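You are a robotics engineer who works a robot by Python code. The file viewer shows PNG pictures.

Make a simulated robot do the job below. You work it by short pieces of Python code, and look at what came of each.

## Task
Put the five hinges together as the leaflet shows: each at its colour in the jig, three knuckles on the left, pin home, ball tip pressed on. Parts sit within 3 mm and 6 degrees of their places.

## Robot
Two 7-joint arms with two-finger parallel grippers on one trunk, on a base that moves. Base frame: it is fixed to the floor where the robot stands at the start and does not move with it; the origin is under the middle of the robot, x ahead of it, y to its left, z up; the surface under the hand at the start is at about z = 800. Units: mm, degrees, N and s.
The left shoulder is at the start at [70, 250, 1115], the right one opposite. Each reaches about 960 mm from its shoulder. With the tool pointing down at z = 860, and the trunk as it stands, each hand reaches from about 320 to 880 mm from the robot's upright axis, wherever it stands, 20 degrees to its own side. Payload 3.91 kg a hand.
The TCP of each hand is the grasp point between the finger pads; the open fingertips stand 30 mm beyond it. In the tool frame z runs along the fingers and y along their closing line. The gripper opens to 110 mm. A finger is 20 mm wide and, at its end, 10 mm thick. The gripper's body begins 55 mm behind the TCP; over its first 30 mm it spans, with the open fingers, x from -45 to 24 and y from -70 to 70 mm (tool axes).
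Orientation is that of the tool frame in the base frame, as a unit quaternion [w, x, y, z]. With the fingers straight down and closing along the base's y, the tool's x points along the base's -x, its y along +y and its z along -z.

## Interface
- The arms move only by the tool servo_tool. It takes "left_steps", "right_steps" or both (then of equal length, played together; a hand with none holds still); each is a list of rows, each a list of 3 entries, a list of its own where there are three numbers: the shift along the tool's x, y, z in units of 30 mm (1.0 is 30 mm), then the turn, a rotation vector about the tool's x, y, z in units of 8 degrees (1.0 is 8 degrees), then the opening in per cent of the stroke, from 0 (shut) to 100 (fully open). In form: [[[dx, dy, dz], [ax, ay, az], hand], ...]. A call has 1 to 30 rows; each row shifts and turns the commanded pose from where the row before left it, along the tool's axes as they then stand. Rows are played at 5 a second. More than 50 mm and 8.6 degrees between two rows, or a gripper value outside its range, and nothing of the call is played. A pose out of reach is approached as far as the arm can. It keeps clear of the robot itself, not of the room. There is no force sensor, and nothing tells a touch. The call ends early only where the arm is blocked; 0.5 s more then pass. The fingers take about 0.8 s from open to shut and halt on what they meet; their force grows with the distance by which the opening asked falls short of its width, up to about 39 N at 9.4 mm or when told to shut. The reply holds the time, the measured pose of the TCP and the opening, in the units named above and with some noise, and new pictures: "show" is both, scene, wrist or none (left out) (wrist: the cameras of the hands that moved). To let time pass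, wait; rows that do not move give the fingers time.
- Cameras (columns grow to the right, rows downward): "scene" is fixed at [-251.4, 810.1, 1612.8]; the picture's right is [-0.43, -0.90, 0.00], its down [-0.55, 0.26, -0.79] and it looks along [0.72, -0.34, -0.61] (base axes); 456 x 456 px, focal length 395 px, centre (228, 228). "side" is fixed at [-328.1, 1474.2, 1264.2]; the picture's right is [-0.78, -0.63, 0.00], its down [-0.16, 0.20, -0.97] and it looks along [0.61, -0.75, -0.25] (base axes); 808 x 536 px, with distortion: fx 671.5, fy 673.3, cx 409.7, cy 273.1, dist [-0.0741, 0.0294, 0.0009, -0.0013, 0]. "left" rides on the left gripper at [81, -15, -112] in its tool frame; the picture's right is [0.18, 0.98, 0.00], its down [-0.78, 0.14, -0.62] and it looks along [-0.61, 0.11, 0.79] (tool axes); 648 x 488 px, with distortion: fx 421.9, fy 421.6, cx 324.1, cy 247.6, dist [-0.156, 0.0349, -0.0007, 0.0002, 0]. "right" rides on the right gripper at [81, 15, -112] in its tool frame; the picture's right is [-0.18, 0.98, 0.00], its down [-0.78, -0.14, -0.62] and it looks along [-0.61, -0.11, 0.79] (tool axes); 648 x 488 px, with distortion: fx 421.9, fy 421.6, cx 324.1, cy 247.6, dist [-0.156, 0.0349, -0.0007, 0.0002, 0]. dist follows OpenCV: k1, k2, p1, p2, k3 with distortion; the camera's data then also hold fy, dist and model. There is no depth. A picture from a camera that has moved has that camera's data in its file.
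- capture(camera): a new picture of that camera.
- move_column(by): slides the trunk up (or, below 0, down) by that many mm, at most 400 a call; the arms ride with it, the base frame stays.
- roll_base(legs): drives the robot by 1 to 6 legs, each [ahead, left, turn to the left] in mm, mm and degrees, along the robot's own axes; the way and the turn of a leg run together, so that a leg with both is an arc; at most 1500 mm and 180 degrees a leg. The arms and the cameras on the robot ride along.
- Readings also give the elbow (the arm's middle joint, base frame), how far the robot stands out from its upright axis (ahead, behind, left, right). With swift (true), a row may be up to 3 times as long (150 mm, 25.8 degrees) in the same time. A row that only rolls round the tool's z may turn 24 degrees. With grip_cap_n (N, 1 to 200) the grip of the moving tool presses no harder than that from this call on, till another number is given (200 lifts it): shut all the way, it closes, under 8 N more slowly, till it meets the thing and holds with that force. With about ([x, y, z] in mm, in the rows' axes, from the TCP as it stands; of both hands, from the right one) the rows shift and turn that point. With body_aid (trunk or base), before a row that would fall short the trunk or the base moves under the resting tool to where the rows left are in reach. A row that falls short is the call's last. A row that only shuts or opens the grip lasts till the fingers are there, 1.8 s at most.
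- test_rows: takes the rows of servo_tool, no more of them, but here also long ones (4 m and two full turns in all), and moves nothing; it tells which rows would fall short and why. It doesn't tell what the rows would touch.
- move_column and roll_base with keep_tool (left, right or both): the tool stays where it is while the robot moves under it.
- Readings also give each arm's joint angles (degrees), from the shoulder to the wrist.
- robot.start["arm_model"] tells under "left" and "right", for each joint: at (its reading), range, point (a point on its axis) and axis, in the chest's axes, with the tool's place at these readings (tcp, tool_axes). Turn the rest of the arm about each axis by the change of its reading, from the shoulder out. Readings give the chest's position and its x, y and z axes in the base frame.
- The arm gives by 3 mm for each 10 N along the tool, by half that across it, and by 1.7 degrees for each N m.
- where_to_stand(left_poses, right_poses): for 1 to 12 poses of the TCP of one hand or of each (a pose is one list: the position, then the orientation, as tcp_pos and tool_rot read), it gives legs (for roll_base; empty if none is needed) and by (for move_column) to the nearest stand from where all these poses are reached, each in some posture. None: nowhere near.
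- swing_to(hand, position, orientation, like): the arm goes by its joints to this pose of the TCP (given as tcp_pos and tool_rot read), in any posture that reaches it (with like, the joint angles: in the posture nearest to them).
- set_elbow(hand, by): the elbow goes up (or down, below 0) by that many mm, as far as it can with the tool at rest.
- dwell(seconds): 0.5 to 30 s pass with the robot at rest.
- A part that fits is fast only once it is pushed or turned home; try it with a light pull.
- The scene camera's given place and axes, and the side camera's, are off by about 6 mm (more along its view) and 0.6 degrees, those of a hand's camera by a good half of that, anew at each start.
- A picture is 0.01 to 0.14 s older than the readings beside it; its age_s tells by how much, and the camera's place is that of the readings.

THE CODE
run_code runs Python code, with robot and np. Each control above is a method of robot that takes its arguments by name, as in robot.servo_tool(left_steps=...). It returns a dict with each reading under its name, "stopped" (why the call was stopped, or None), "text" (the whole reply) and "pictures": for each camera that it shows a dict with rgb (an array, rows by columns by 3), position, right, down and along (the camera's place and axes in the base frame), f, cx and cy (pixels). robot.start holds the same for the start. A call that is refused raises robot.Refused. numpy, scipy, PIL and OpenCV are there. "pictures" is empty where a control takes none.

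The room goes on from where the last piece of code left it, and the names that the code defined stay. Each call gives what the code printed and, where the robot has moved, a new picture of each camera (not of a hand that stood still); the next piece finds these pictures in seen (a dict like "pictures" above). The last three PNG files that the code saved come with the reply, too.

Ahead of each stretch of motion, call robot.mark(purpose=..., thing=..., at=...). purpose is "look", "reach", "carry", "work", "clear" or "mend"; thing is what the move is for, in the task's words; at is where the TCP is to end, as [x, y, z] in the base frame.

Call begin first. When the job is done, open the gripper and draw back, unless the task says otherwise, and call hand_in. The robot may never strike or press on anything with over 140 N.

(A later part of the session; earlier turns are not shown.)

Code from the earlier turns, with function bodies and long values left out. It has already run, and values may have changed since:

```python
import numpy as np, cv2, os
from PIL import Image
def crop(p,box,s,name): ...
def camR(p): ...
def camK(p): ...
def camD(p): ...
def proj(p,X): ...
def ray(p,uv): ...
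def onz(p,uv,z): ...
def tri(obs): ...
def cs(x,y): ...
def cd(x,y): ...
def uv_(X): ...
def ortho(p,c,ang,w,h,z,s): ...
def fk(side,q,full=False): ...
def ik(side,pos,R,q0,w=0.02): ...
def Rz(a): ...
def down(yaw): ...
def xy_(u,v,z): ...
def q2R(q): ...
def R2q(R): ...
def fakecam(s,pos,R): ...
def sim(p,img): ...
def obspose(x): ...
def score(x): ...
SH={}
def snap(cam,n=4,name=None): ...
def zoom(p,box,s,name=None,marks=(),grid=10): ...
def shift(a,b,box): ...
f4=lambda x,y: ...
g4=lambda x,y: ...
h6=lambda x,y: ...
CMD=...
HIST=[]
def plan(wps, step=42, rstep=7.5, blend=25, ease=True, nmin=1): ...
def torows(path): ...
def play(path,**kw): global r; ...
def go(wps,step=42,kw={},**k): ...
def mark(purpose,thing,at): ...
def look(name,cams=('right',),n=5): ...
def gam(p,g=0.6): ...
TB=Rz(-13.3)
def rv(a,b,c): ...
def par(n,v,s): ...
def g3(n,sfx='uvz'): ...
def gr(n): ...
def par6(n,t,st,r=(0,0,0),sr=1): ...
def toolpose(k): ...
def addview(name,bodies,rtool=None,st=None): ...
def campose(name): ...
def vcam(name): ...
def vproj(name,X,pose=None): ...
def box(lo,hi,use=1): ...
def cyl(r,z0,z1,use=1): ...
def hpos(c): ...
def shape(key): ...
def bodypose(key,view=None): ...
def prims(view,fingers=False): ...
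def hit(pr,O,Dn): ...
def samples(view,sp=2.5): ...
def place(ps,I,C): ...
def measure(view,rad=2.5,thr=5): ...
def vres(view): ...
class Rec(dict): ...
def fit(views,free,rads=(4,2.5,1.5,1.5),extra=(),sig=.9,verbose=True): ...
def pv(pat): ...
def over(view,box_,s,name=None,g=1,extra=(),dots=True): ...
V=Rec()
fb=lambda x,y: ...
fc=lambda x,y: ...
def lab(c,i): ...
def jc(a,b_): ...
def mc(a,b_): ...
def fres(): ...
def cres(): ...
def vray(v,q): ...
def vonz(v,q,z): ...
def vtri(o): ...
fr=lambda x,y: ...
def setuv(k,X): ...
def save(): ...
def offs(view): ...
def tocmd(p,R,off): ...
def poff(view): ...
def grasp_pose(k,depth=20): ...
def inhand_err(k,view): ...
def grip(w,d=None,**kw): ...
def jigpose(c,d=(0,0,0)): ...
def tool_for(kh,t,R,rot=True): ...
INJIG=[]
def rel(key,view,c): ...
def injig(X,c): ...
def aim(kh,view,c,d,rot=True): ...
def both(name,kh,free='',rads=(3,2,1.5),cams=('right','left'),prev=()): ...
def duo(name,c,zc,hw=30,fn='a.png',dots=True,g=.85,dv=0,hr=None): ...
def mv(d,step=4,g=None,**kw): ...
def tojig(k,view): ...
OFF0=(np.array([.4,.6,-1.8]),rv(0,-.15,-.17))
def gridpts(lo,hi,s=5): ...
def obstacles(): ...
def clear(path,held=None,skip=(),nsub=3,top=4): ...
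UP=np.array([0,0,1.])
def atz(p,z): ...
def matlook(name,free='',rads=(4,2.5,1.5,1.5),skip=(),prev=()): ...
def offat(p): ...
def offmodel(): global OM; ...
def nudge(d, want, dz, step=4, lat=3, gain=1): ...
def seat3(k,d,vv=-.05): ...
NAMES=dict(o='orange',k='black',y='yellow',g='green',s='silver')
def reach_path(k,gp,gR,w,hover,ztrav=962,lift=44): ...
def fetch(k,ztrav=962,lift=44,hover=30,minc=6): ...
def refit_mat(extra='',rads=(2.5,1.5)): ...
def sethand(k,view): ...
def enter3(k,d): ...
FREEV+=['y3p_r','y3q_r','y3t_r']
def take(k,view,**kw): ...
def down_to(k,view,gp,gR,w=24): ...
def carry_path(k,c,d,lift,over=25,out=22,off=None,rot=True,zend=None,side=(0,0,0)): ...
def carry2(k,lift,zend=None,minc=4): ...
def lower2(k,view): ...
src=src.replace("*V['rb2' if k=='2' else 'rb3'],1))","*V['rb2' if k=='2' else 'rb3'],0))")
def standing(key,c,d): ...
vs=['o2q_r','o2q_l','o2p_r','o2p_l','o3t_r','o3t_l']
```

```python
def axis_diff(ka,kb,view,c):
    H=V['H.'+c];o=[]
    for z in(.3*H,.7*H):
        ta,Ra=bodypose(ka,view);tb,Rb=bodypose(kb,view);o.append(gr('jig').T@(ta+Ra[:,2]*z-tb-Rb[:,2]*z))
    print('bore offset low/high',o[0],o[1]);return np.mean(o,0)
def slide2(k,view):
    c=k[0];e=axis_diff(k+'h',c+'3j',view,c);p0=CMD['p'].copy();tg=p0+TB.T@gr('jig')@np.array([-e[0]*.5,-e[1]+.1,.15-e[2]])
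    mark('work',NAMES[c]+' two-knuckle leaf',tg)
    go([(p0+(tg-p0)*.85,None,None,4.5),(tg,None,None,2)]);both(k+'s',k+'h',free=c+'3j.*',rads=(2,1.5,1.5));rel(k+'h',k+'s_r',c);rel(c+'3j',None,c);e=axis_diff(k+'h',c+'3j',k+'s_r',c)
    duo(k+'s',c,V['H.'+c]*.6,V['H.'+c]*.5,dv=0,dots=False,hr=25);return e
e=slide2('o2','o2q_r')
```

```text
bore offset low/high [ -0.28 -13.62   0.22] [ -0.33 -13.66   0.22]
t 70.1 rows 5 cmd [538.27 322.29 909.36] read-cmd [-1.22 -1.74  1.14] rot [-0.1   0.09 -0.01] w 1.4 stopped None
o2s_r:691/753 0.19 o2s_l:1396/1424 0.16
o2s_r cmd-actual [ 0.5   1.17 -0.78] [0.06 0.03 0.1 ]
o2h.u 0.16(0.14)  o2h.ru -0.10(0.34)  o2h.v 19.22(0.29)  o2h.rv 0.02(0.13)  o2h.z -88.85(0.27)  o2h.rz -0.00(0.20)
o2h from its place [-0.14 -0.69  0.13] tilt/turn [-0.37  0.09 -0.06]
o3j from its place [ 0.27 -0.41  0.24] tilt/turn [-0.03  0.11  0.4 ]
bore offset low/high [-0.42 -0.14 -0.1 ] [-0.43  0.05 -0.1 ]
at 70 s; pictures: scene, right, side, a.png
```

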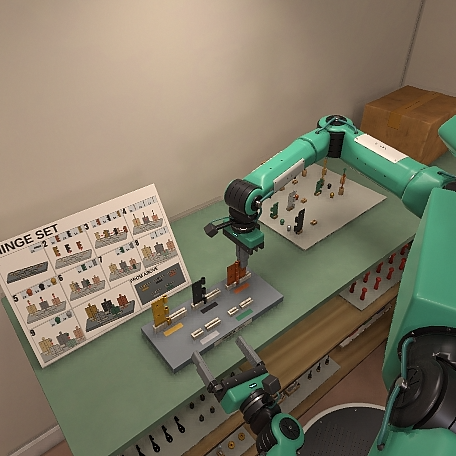

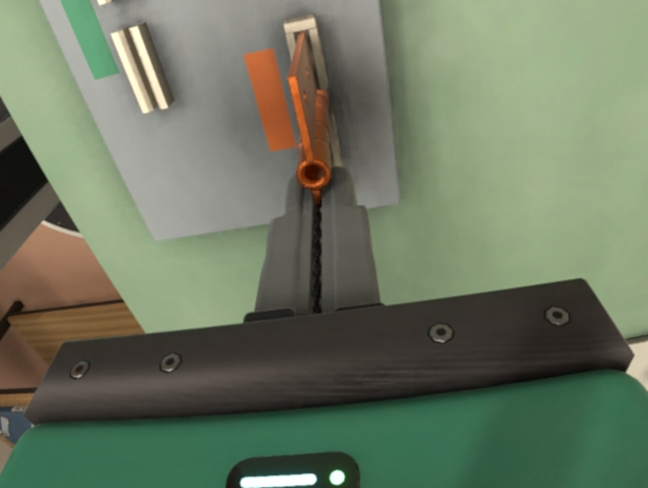

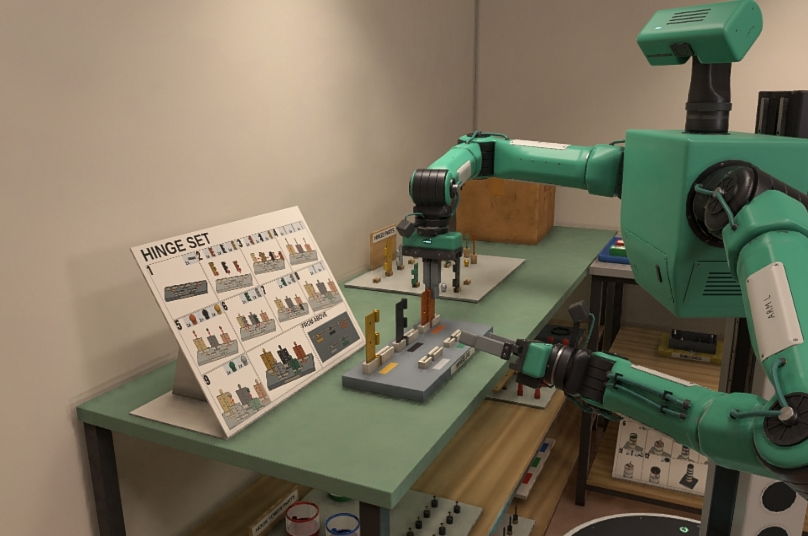

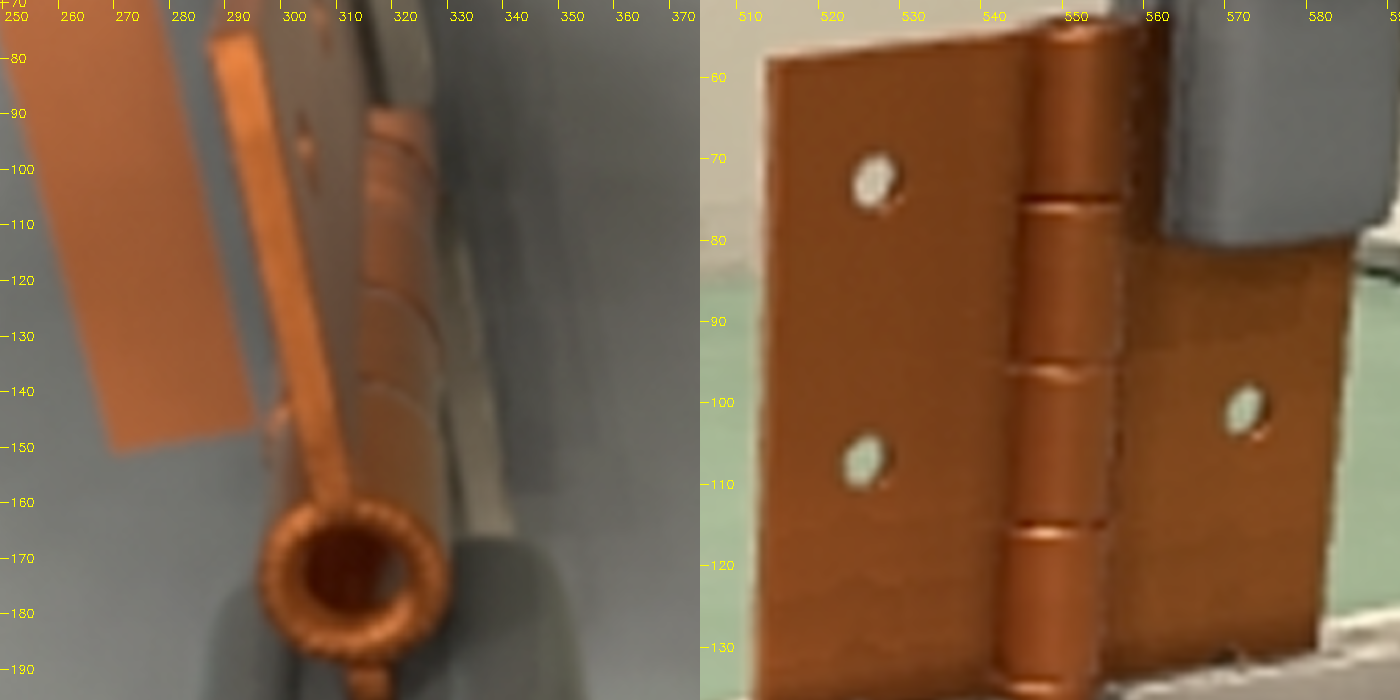

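```python
def release2(k,view,d=None):
    c=k[0];mark('clear',NAMES[c]+' two-knuckle leaf',CMD['p']);grip(24,d)
    dd,_=rel(k+'h',view,c);standing(k+'j',c,(dd[0]+(d[0] if d else 0),dd[1]+(d[1] if d else 0),.35));INJIG.append(k+'j')
    both(k+'t',None,free=k+'j.* '+c+'3j.*',rads=(2,1.5,1.5));rel(k+'j',None,c);rel(c+'3j',None,c);axis_diff(k+'j',c+'3j',None,c);duo(k+'t',c,V['H.'+c]*.6,V['H.'+c]*.6,hr=35)
release2('o2','o2s_r',(.25,.3,0))
```

```text
t 70.8 rows 2 cmd [538.52 322.59 909.36] read-cmd [ 0.   -1.47  0.14] rot [-0.1   0.09 -0.01] w 23.8 stopped None
o2h from its place [-0.14 -0.69  0.13] tilt/turn [-0.37  0.09 -0.06]
o2t_r:783/860 0.19 o2t_l:1396/1425 0.16
o2t_r cmd-actual [ 0.74  0.88 -0.05] [ 0.15 -0.01  0.05]
o2j from its place [ 0.13 -0.45  0.31] tilt/turn [-0.01 -0.19 -0.21]
o3j from its place [ 0.01 -0.44  0.28] tilt/turn [-0.    0.14  0.01]
bore offset low/high [-0.02 -0.01  0.03] [-0.2  -0.    0.03]
at 71 s; pictures: scene, right, side, a.png
```

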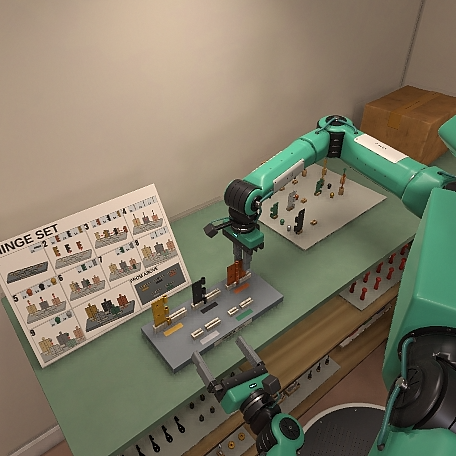

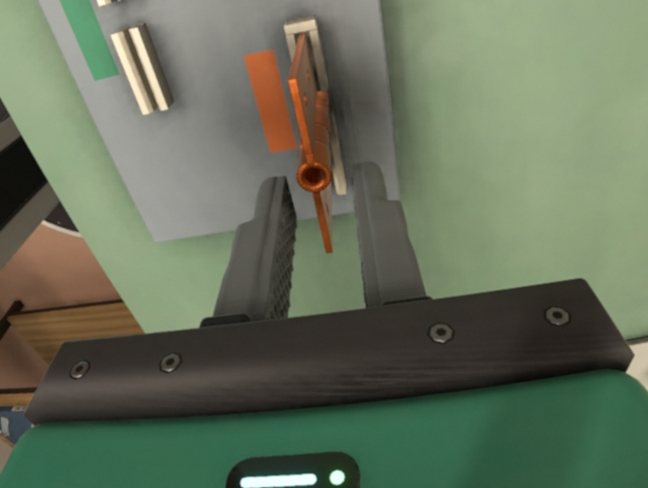

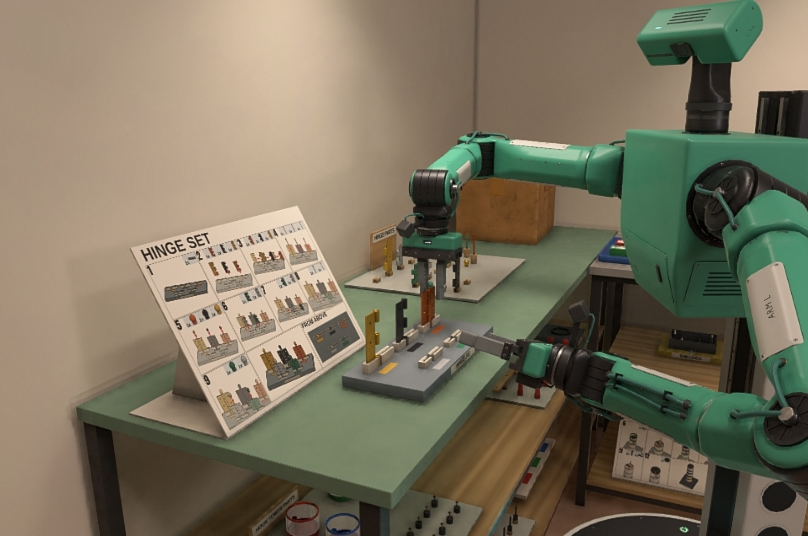

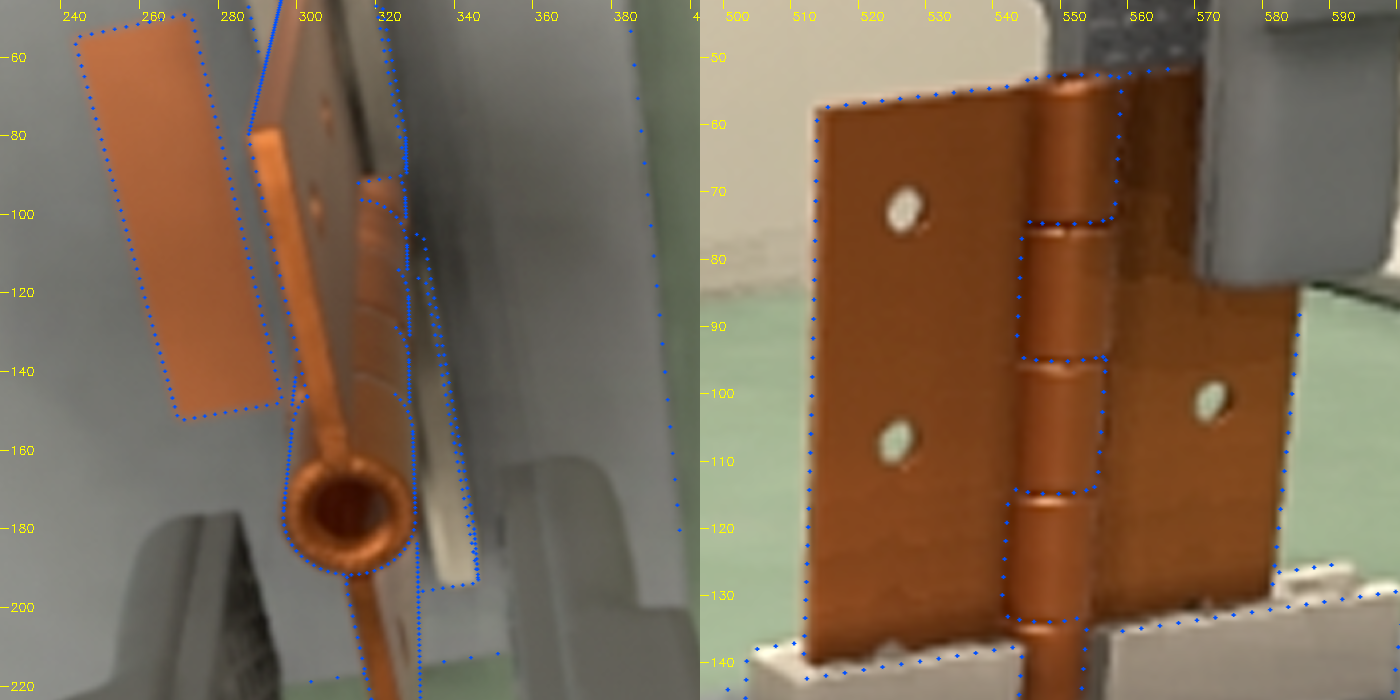

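```python
FREEV+=['o2p_r','o2q_r','o2t_r'];print(offmodel())
v=fetch('k2',ztrav=950)
if v:
    p,R=toolpose(v);gp,gR=grasp_pose('k2')
    if np.abs((p-gp)[:2]).max()<2.2:
        take('k2',v)
        d,a=carry2('k2',60,zend=1018)
```

```text
(array([-0.07,  0.63, -1.51, -0.19,  0.08, -0.12]), array([-0.06, -0.11, -0.1 ]), array([0.52, 0.42, 0.72]))
clearance [('finger', 'o2j', 9.1), ('finger', 'o3j', 9.1), ('finger', 'k2', 14.8), ('finger', 'jig', 49.1)]
t 74.2 rows 12 cmd [597.48  25.44 937.16] read-cmd [-0.88 -1.96 -0.96] rot [ 0.15  0.18 -0.23] w 23.8 stopped None
k2h_r:523/547 0.18
k2h_r cmd-actual [0.51 1.48 0.64] [-0.11 -0.24  0.23]
k2.u 597.39(0.13)  k2.ru 0.12(0.17)  k2.v 45.70(0.15)  k2.rv -0.05(0.12)  k2.z 0.08(0.13)  k2.rz 1.87(0.20)
clearance [('finger', 'k2', 10.2), ('finger', 'st', 52.4), ('body', 'k2', 66.7), ('finger', 'gt', 67.3)]
t 75.3 rows 3 cmd [598.    25.89 907.95] read-cmd [-0.33 -0.5   1.65] rot [ 0.1   0.33 -0.12] w 23.8 stopped None
k2g_r:518/542 0.15 k2h_r:522/547 0.19
k2g_r cmd-actual [-0.11 -0.09 -0.39] [-0.11 -0.43  0.12]
tool - wanted [0.14 1.16 0.25] [ 0.03  0.26 -0.08]
t 76.1 rows 2 cmd [597.9   25.02 907.95] read-cmd [-0.11  0.45  1.55] rot [ 0.1   0.33 -0.12] w 1.4 stopped None
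k2c_r:341/353 0.19
k2c_r cmd-actual [ 0.05 -0.24 -0.43] [-0.09 -0.34  0.14]
(array([   0.46,   20.39, -100.21]), array([ 0.11, -0.22,  0.1 ]))
19
clearance [('held', 'k3j', 5.1), ('held', 'o3j', 13.8), ('held', 'o2j', 19.2), ('held', 'st', 19.3), ('finger', 'k3j', 20.8), ('finger', 'o3j', 33.5)]
t 80.8 rows 19 cmd [537.76 414.65 939.87] read-cmd [-0.99 -2.69  2.53] rot [ 0.31 -0.07  0.13] w 1.4 stopped None
k2p_r:826/887 0.21 k2p_l:1517/1566 0.16
k2p_r cmd-actual [ 0.96  1.38 -2.82] [-0.15 -0.02 -0.19]
k2h.u 0.03(0.09)  k2h.ru 0.08(0.15)  k2h.v 20.25(0.16)  k2h.rv 0.02(0.08)  k2h.z -100.32(0.19)  k2h.rz -0.01(0.16)
k2h from its place [ -0.51 -17.07  21.29] tilt/turn [ 0.06 -0.07  0.08]
at 81 s; pictures: scene, right, side, a.png
```

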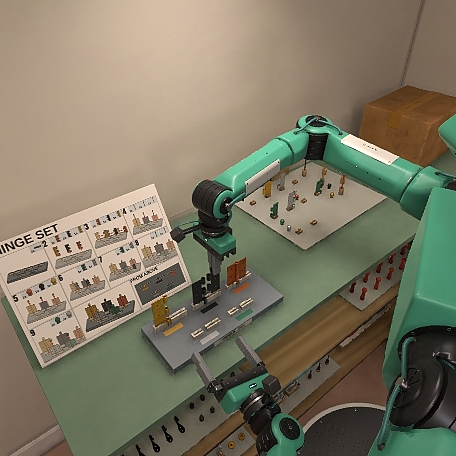

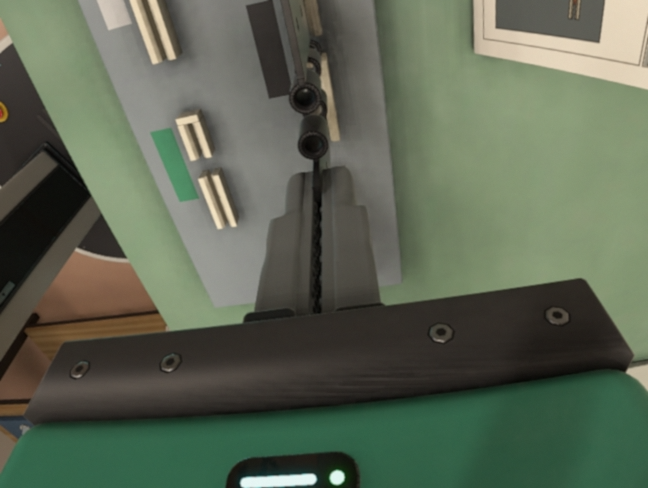

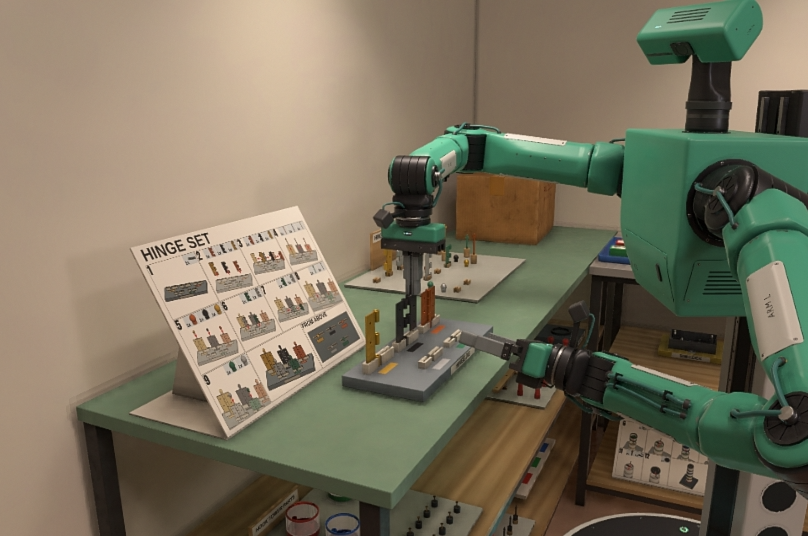

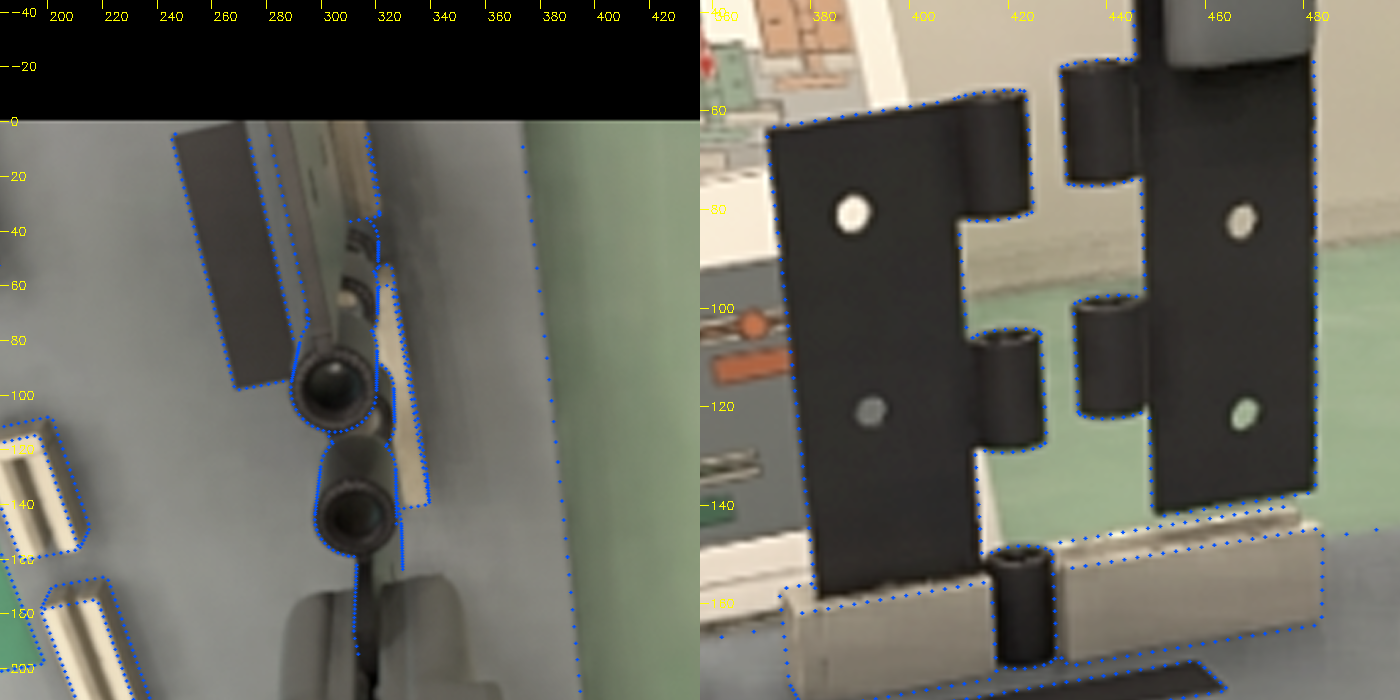

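```python
d,a=lower2('k2','k2p_r')
if -.1<d[2]<.95 and abs(d[0])<.6: e=slide2('k2','k2q_r')
```

```text
k2h from its place [ -0.51 -17.07  21.29] tilt/turn [ 0.06 -0.07  0.08]
t 82.3 rows 6 cmd [538.34 418.33 919.4 ] read-cmd [-1.21 -0.49  3.1 ] rot [ 0.3  -0.05  0.2 ] w 1.4 stopped None
k2q_r:911/962 0.20 k2q_l:1454/1518 0.15
k2q_r cmd-actual [ 0.52  0.55 -2.53] [-0.13 -0.02 -0.28]
k2h.u -0.01(0.09)  k2h.ru 0.17(0.19)  k2h.v 20.33(0.20)  k2h.rv 0.03(0.08)  k2h.z -100.38(0.19)  k2h.rz 0.03(0.17)
k2h from its place [  0.38 -12.62   0.44] tilt/turn [0.07 0.01 0.14]
k3j from its place [-0.19 -0.38  0.36] tilt/turn [-0.03 -0.11 -0.04]
bore offset low/high [  0.62 -12.29   0.08] [  0.7  -12.35   0.08]
t 83.5 rows 5 cmd [537.94 430.75 919.47] read-cmd [-1.21 -2.85  2.83] rot [-0.11 -0.08  0.27] w 1.4 stopped None
k2s_r:947/1027 0.20 k2s_l:1427/1495 0.15
k2s_r cmd-actual [ 0.48  2.15 -2.57] [ 0.19  0.07 -0.24]
k2h.u 0.10(0.11)  k2h.ru 0.08(0.21)  k2h.v 20.27(0.21)  k2h.rv 0.01(0.10)  k2h.z -100.27(0.26)  k2h.rz -0.00(0.19)
k2h from its place [ 0.36 -2.44  0.56] tilt/turn [-0.35 -0.1   0.06]
k3j from its place [-0.3  -0.36  0.34] tilt/turn [-0.02 -0.03  0.14]
bore offset low/high [ 0.63 -1.93  0.22] [ 0.58 -1.72  0.22]
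at 84 s; pictures: scene, right, side, a.png
```

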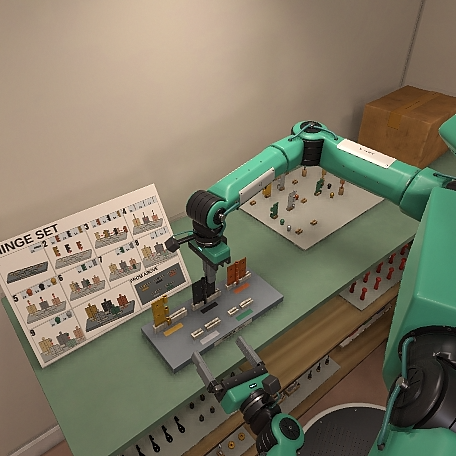

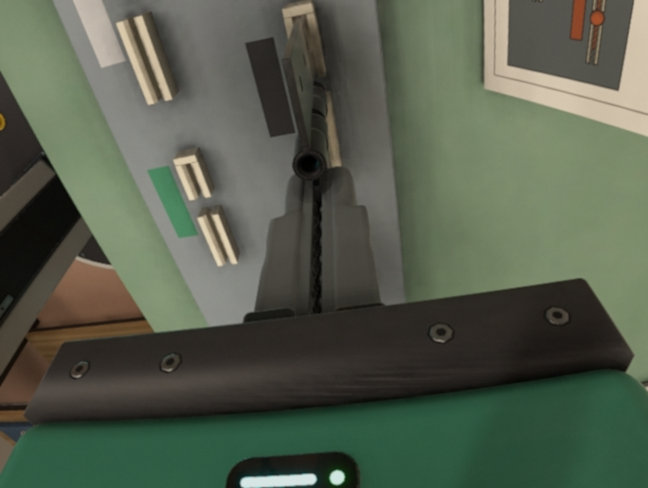

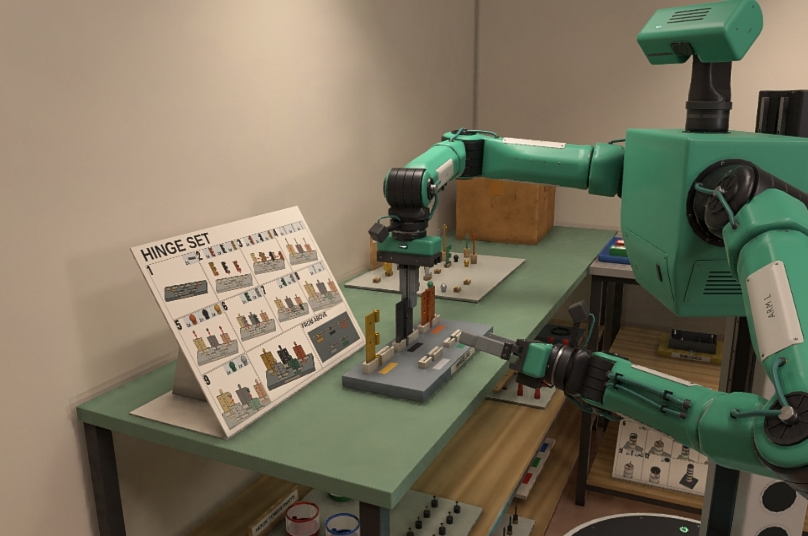

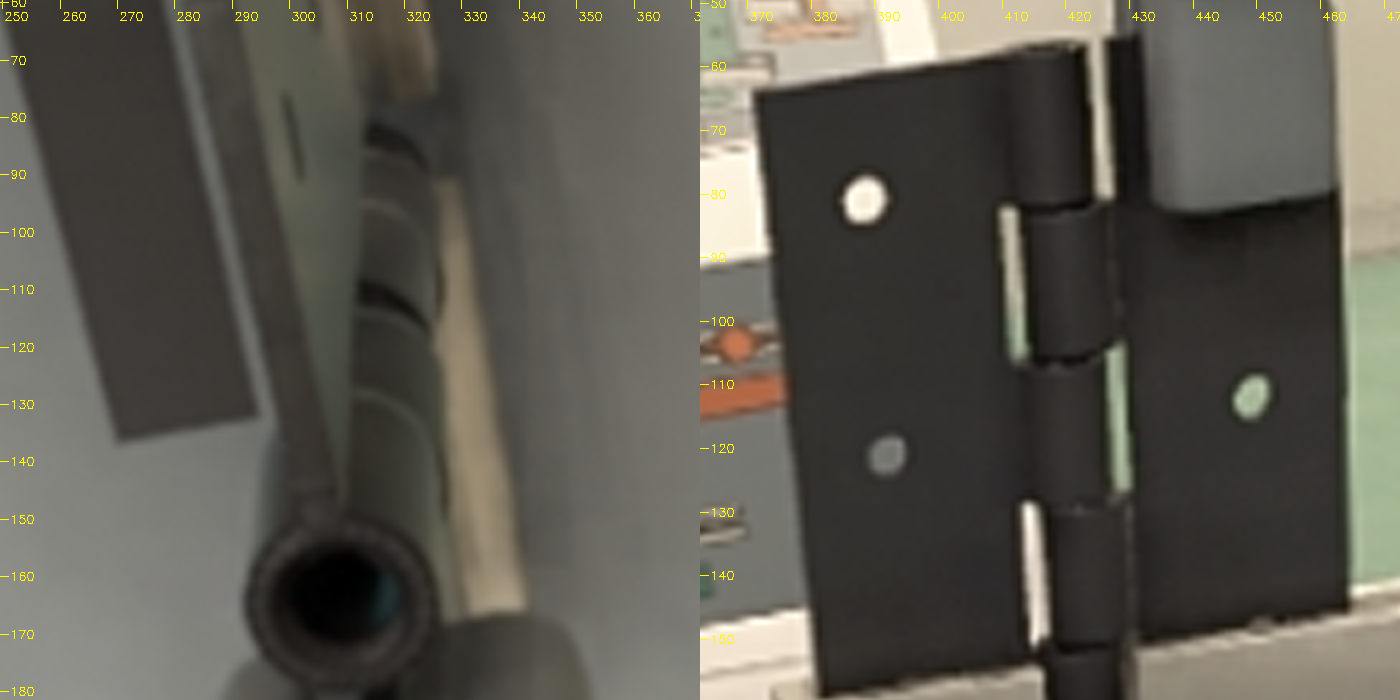

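```python
def trim2(k,name,dv):
    c=k[0];mv(dv,step=1.2);both(name,k+'h',free=c+'3j.*',rads=(2,1.5,1.5));rel(k+'h',name+'_r',c);rel(c+'3j',None,c);e=axis_diff(k+'h',c+'3j',name+'_r',c)
    duo(name,c,V['H.'+c]*.6,V['H.'+c]*.5,dots=False,hr=25);return e
e=trim2('k2','k2u',(-.6,1.7,0))
```

```text
t 84.3 rows 3 cmd [537.34 432.45 919.47] read-cmd [-0.36 -3.47  2.63] rot [-0.06 -0.33  0.2 ] w 1.4 stopped None
k2u_r:925/1020 0.19 k2u_l:1402/1477 0.17
k2u_r cmd-actual [ 0.84  2.04 -2.64] [ 0.12  0.32 -0.23]
k2h.u 0.10(0.14)  k2h.ru 0.12(0.27)  k2h.v 20.23(0.24)  k2h.rv -0.00(0.12)  k2h.z -100.22(0.35)  k2h.rz 0.01(0.20)
k2h from its place [-0.14 -0.52  0.69] tilt/turn [-0.23 -0.37  0.06]
k3j from its place [-0.13 -0.31  0.35] tilt/turn [-0.02 -0.17  0.14]
bore offset low/high [-0.1  -0.11  0.35] [-0.22  0.02  0.34]
at 84 s; pictures: scene, side, a.png
```

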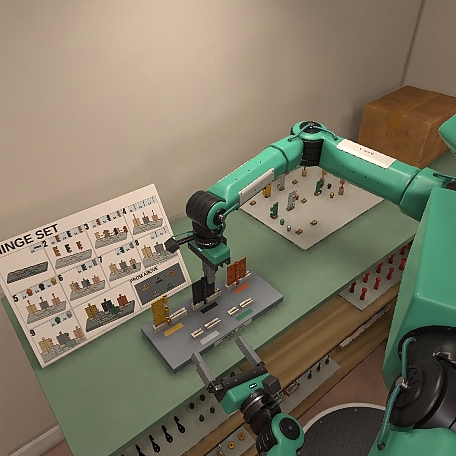

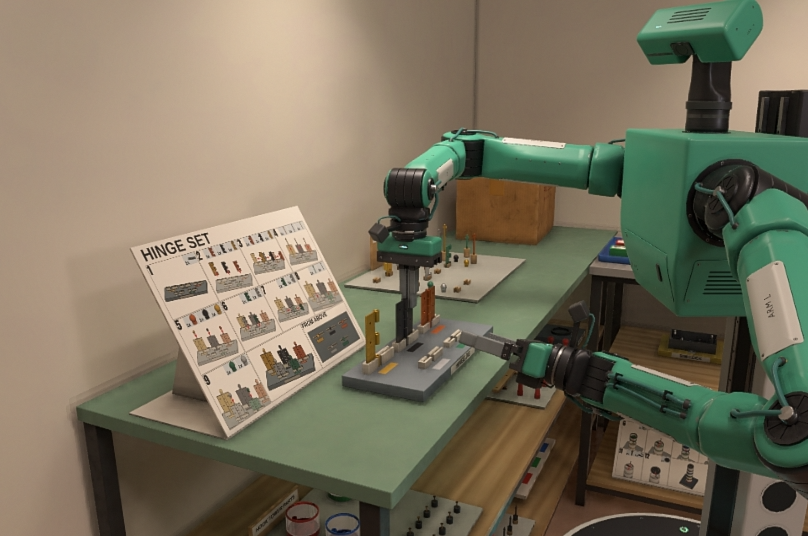

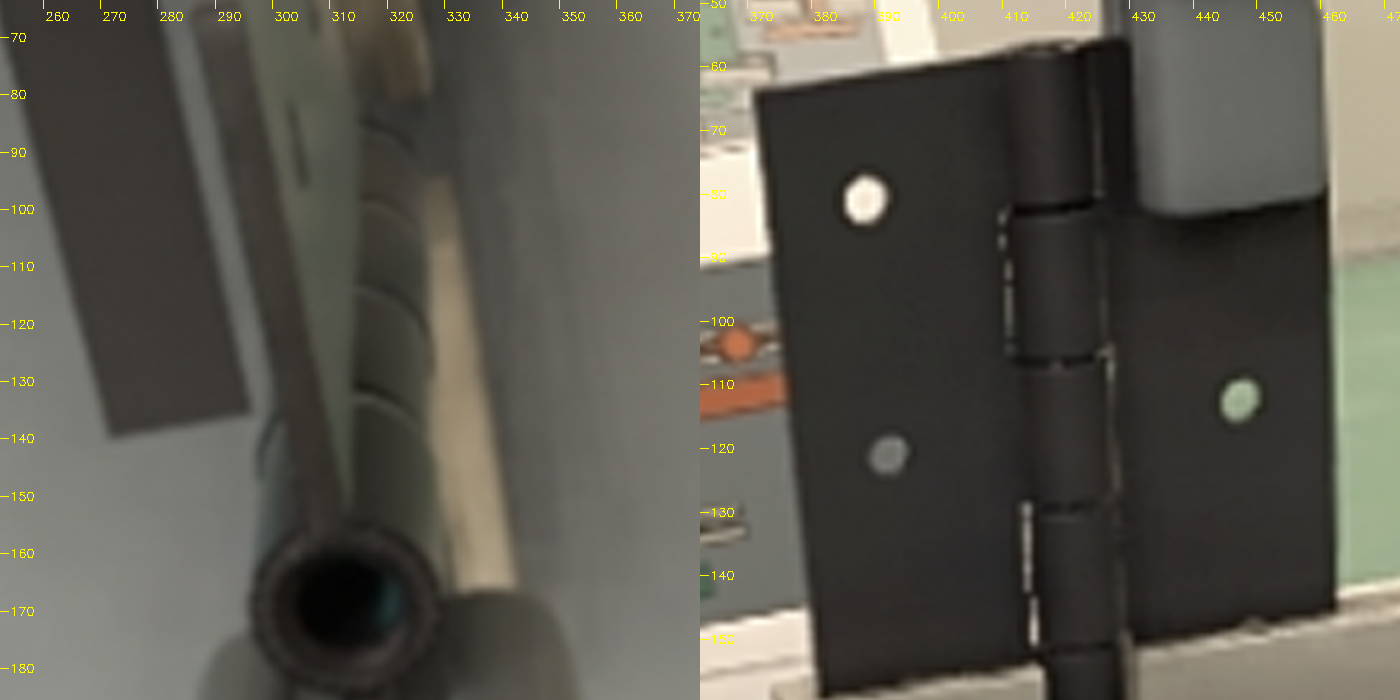

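```python
release2('k2','k2u_r')
FREEV+=['k2p_r','k2q_r','k2t_r'];print(offmodel())
e=axis_diff('k2j','k3j',None,'k')
if np.abs(e[:2]).max()<.55: v=fetch('y2',ztrav=950)
```

```text
t 85.3 rows 1 cmd [537.34 432.45 919.47] read-cmd [-2.36 -0.64 -0.27] rot [0.16 0.13 0.2 ] w 23.8 stopped None
k2h from its place [-0.14 -0.52  0.69] tilt/turn [-0.23 -0.37  0.06]
k2t_r:1008/1192 0.20 k2t_l:1369/1458 0.17
k2t_r cmd-actual [ 1.49  0.41 -1.32] [-0.05 -0.16 -0.25]
k2j from its place [0.07 0.53 0.33] tilt/turn [-0.05 -0.01  0.03]
k3j from its place [-0.12 -0.36  0.35] tilt/turn [-0.01 -0.05  0.22]
bore offset low/high [ 0.21  0.92 -0.02] [ 0.24  0.94 -0.02]
(array([ 0.01,  0.6 , -1.49, -0.2 ,  0.09, -0.13]), array([-0.07, -0.12, -0.1 ]), array([0.53, 0.44, 0.7 ]))
bore offset low/high [ 0.21  0.92 -0.02] [ 0.24  0.94 -0.02]
at 85 s; pictures: scene, right, side, a.png
```

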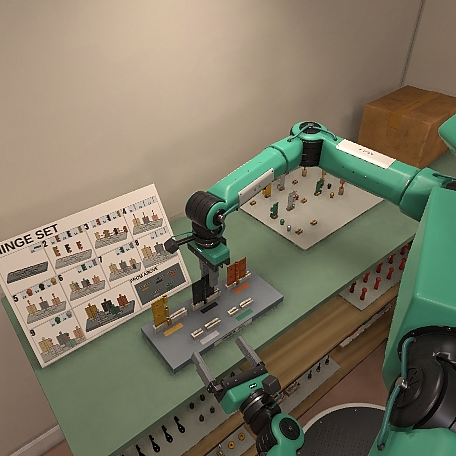

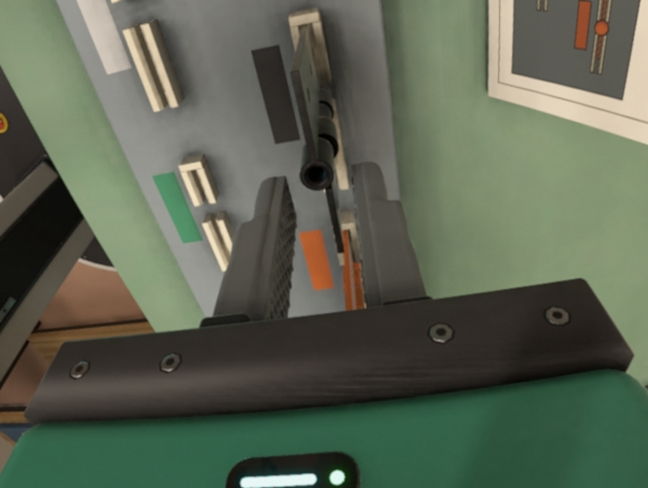

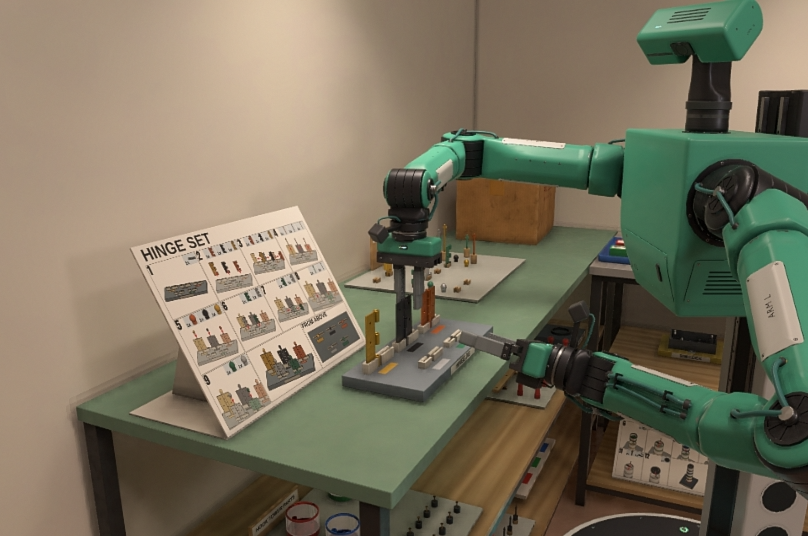

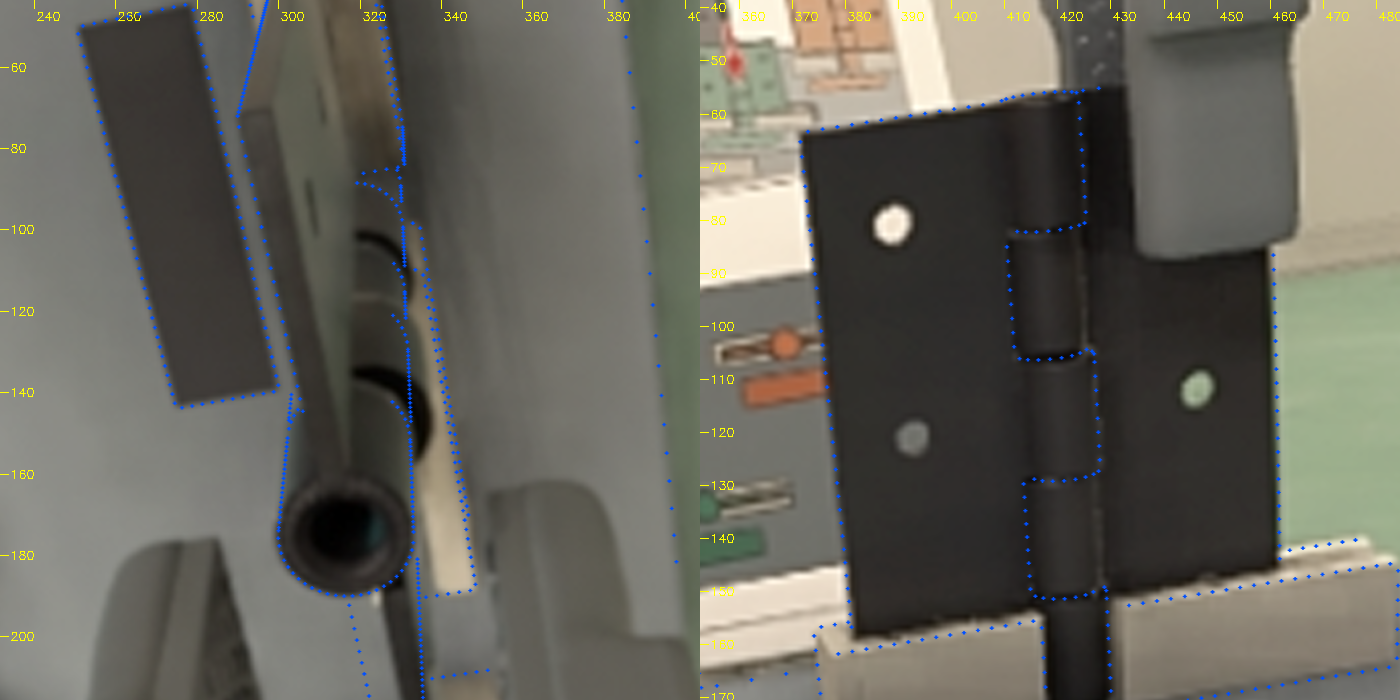

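```python
par6('k2j',jigpose('k',(.1,-.4,.35))[0],(.5,1,.3),r=(0,1.3,V['jig.rz']),sr=(.3,1,.8))
fit(['k2t_r','k2t_l'],'Tk2t_?.* k2j.* k3j.*',rads=(2.5,2,1.5));rel('k2j',None,'k');rel('k3j',None,'k');axis_diff('k2j','k3j',None,'k')
Image.fromarray(np.hstack([over('k2t_r',(280,60,370,270),5,g=.6),over('k2t_r',(280,60,370,270),5,g=.6,dots=False),cv2.resize(zoom(gam(SH['k2t_l'],.6),(400,45,470,175),8),(565,1050))])).save('a.png')
```

```text
k2t_r:1053/1185 0.19 k2t_l:1376/1461 0.17
k2j from its place [-0.07  0.32  0.24] tilt/turn [-0.03  1.67  0.14]
k3j from its place [-0.13 -0.36  0.36] tilt/turn [-0.   -0.05  0.21]
bore offset low/high [ 0.87  0.69 -0.13] [ 1.96  0.71 -0.14]
at 85 s; pictures: a.png
```

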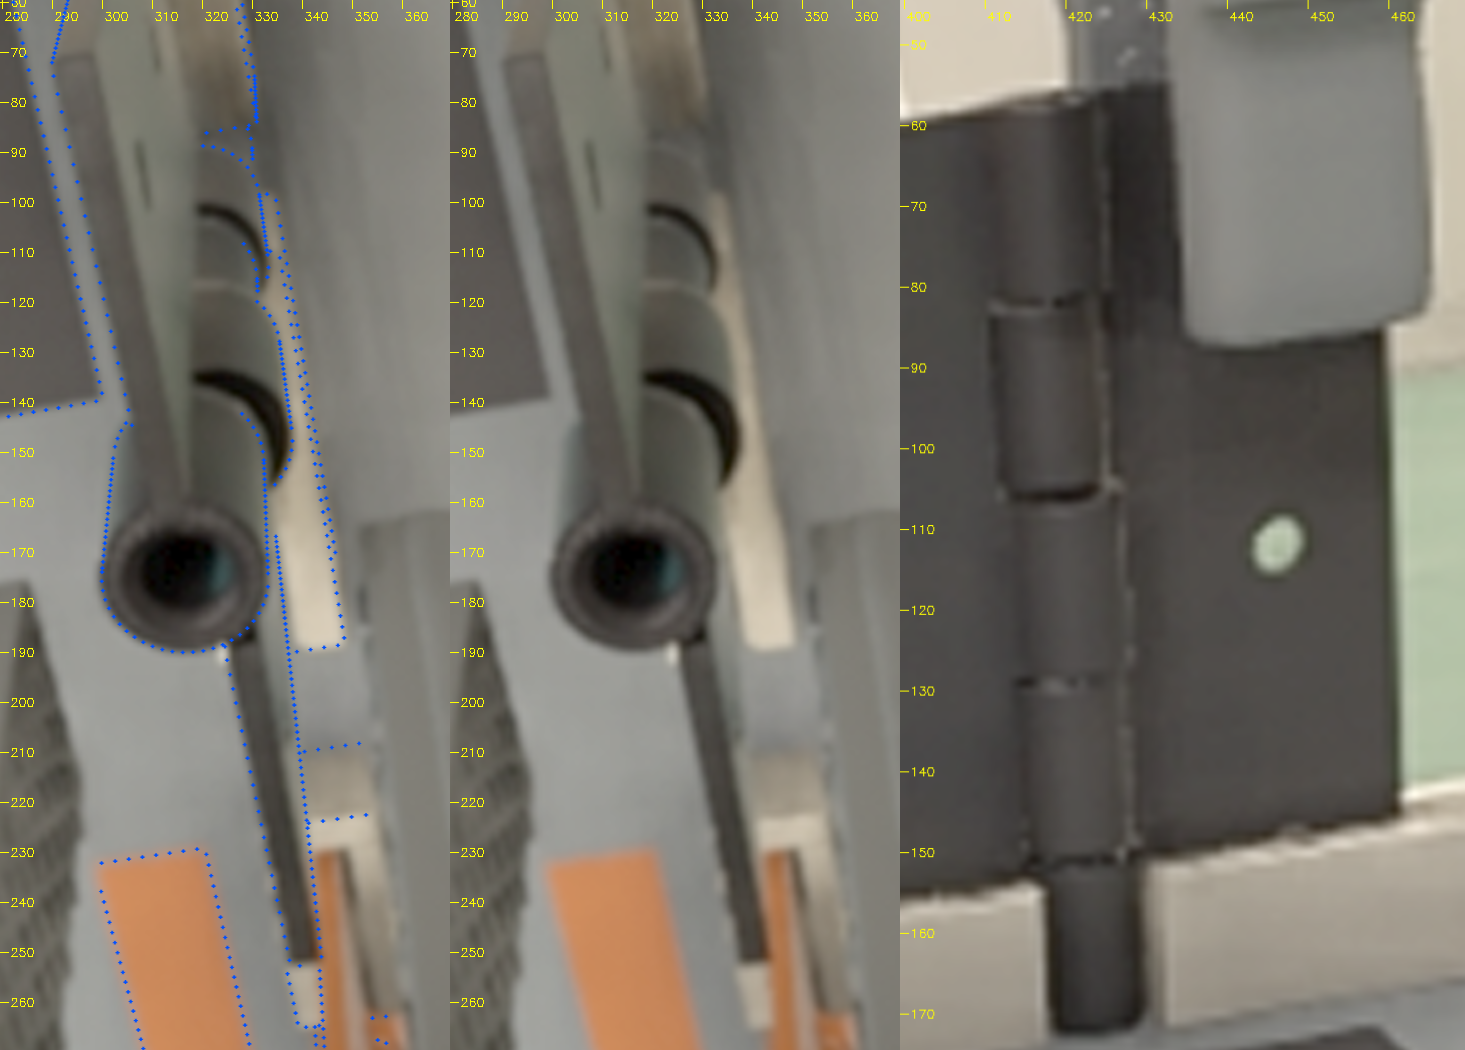

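```python
for h in HIST[-16:]: print(h['r']['clock'],uv_(h['p']),h['r']['chest position'],h['r']['right_joint angles'],h['r']['right_gripper_width'])
a=zoom(SH['left0'],(520,220,630,340),7,grid=0);b_=zoom(SH['k3h_r'],(50,220,160,340),7,grid=0)
Image.fromarray(np.hstack([a,b_])).save('a.png')
zoom(SH['left2'],(315,0,380,40),14,'b.png',grid=0);
```

```text
56.4 [536.78 584.11 928.21] [-34.5, 206.8, 1117.3] [93.4, -3.0, -94.5, 64.1, -85.0, 87.1, 1.2] 24.1
61.6 [599.67 -49.36 926.72] [-34.5, 203.1, 1115.5] [93.9, 88.8, -93.6, 119.5, -89.9, 90.0, -36.0] 24.1
62.6 [600.12 -47.95 897.56] [-34.6, 203.1, 1115.5] [90.8, 88.2, -95.3, 119.1, -92.1, 86.0, -36.8] 24.1
63.3 [599.55 -48.85 897.56] [-34.5, 203.1, 1115.5] [90.7, 88.4, -95.2, 119.2, -92.1, 86.0, -36.8] 1.4
67.4 [538.1  305.44 926.27] [-33.7, 203.3, 1111.9] [95.9, 37.9, -96.0, 112.4, -87.0, 85.7, 8.6] 1.4
68.8 [538.19 308.55 909.42] [-33.7, 203.3, 1111.9] [94.4, 37.1, -96.9, 111.7, -88.3, 84.9, 8.7] 1.4
70.1 [538.27 322.29 909.36] [-33.7, 203.4, 1111.9] [94.3, 35.1, -96.6, 110.1, -88.2, 85.0, 9.0] 1.4
70.8 [538.52 322.59 909.36] [-33.8, 203.4, 1111.9] [94.2, 35.0, -96.7, 110.0, -88.3, 85.0, 9.0] 23.8
74.2 [597.48  25.44 937.16] [-35.3, 203.5, 1116.7] [95.4, 79.0, -94.0, 120.6, -88.4, 90.5, -25.1] 23.8
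75.3 [598.    25.89 907.95] [-35.2, 203.5, 1116.7] [92.4, 78.6, -95.3, 120.3, -91.0, 87.2, -25.6] 23.8
76.1 [597.9   25.02 907.95] [-35.2, 203.6, 1116.7] [92.3, 78.8, -95.3, 120.4, -91.0, 87.1, -25.6] 1.4
80.8 [537.76 414.65 939.87] [-34.3, 204.8, 1112.3] [96.9, 22.1, -95.6, 97.6, -84.3, 86.1, 9.2] 1.4
82.3 [538.34 418.33 919.4 ] [-34.6, 204.6, 1112.4] [95.2, 21.4, -96.6, 96.7, -85.9, 84.8, 9.0] 1.4
83.5 [537.94 430.75 919.47] [-34.5, 204.5, 1112.3] [95.1, 19.7, -96.5, 94.9, -85.8, 85.1, 9.0] 1.4
84.3 [537.34 432.45 919.47] [-34.4, 204.5, 1112.3] [95.1, 19.4, -96.5, 94.8, -85.9, 85.1, 9.1] 1.4
85.3 [537.34 432.45 919.47] [-34.4, 204.9, 1112.3] [94.9, 19.4, -96.4, 94.7, -85.8, 84.9, 9.0] 23.8
at 85 s; pictures: a.png, b.png
```

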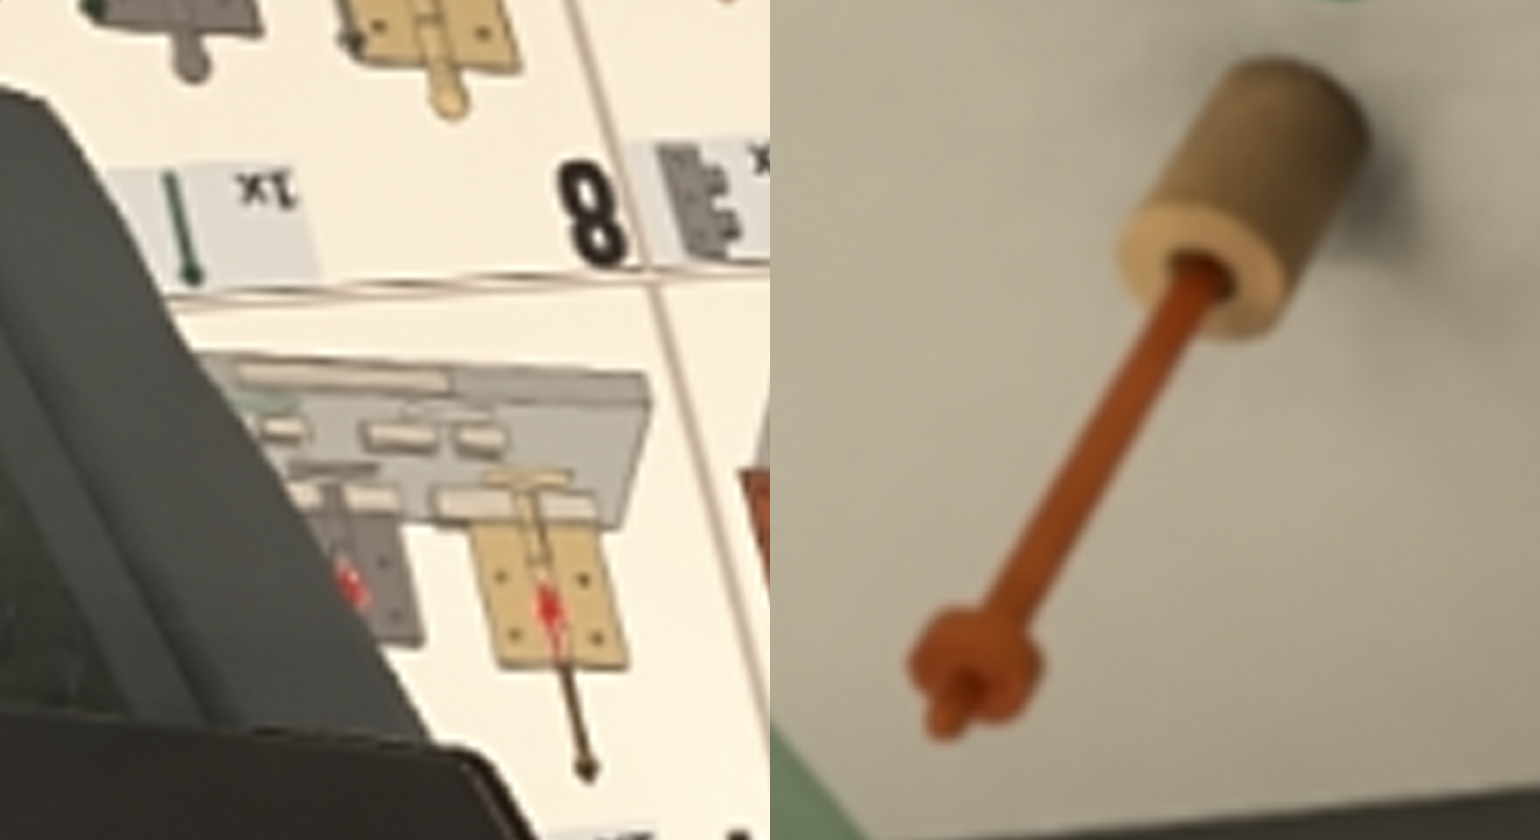

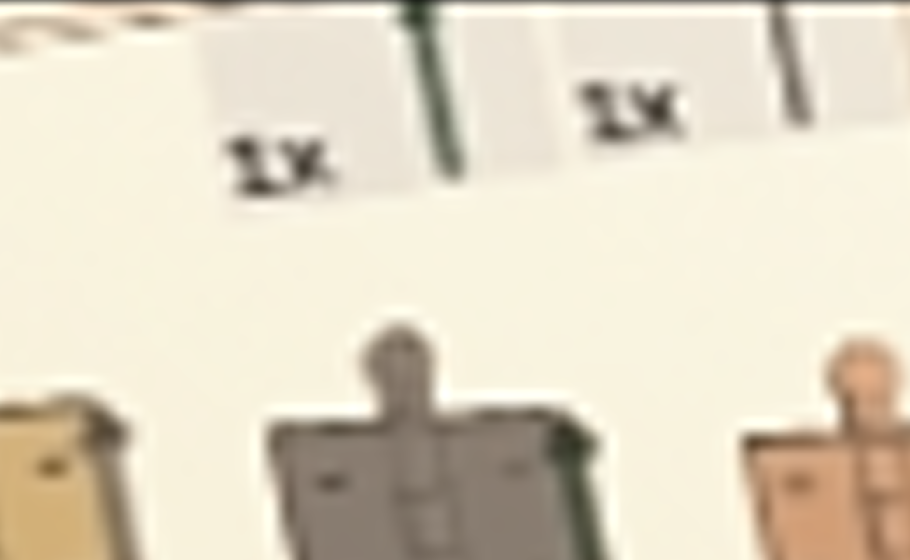

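```python
def toolrel(view,c):
    p,R=toolpose(view);t0,R_=jigpose(c);return R_.T@(p+R[:,2]*15-t0)
tr=toolrel('k2t_r','k');print(tr)
mark('mend','black two-knuckle leaf',CMD['p'])
p1=CMD['p']+TB.T@[-tr[0]*.9,0,0]
play([(p1,CMD['R'],14/1.1),(p1,CMD['R'],9/1.1)])
both('k2v',None,free='',rads=(1.5,));print(toolrel('k2v_r','k'))
```

```text
[ -1.55 -18.55  84.75]
t 85.8 rows 2 cmd [538.73 432.45 919.47] read-cmd [ 0.01 -0.4   1.93] rot [0.09 0.22 0.2 ] w 8.9 stopped None
k2v_r:911/1012 0.29 k2v_l:1374/1460 0.17
k2v_r cmd-actual [ 0.76  0.49 -1.69] [-0.03 -0.35 -0.28]
[  0.54 -18.66  85.09]
at 86 s; pictures: scene, right, side
```

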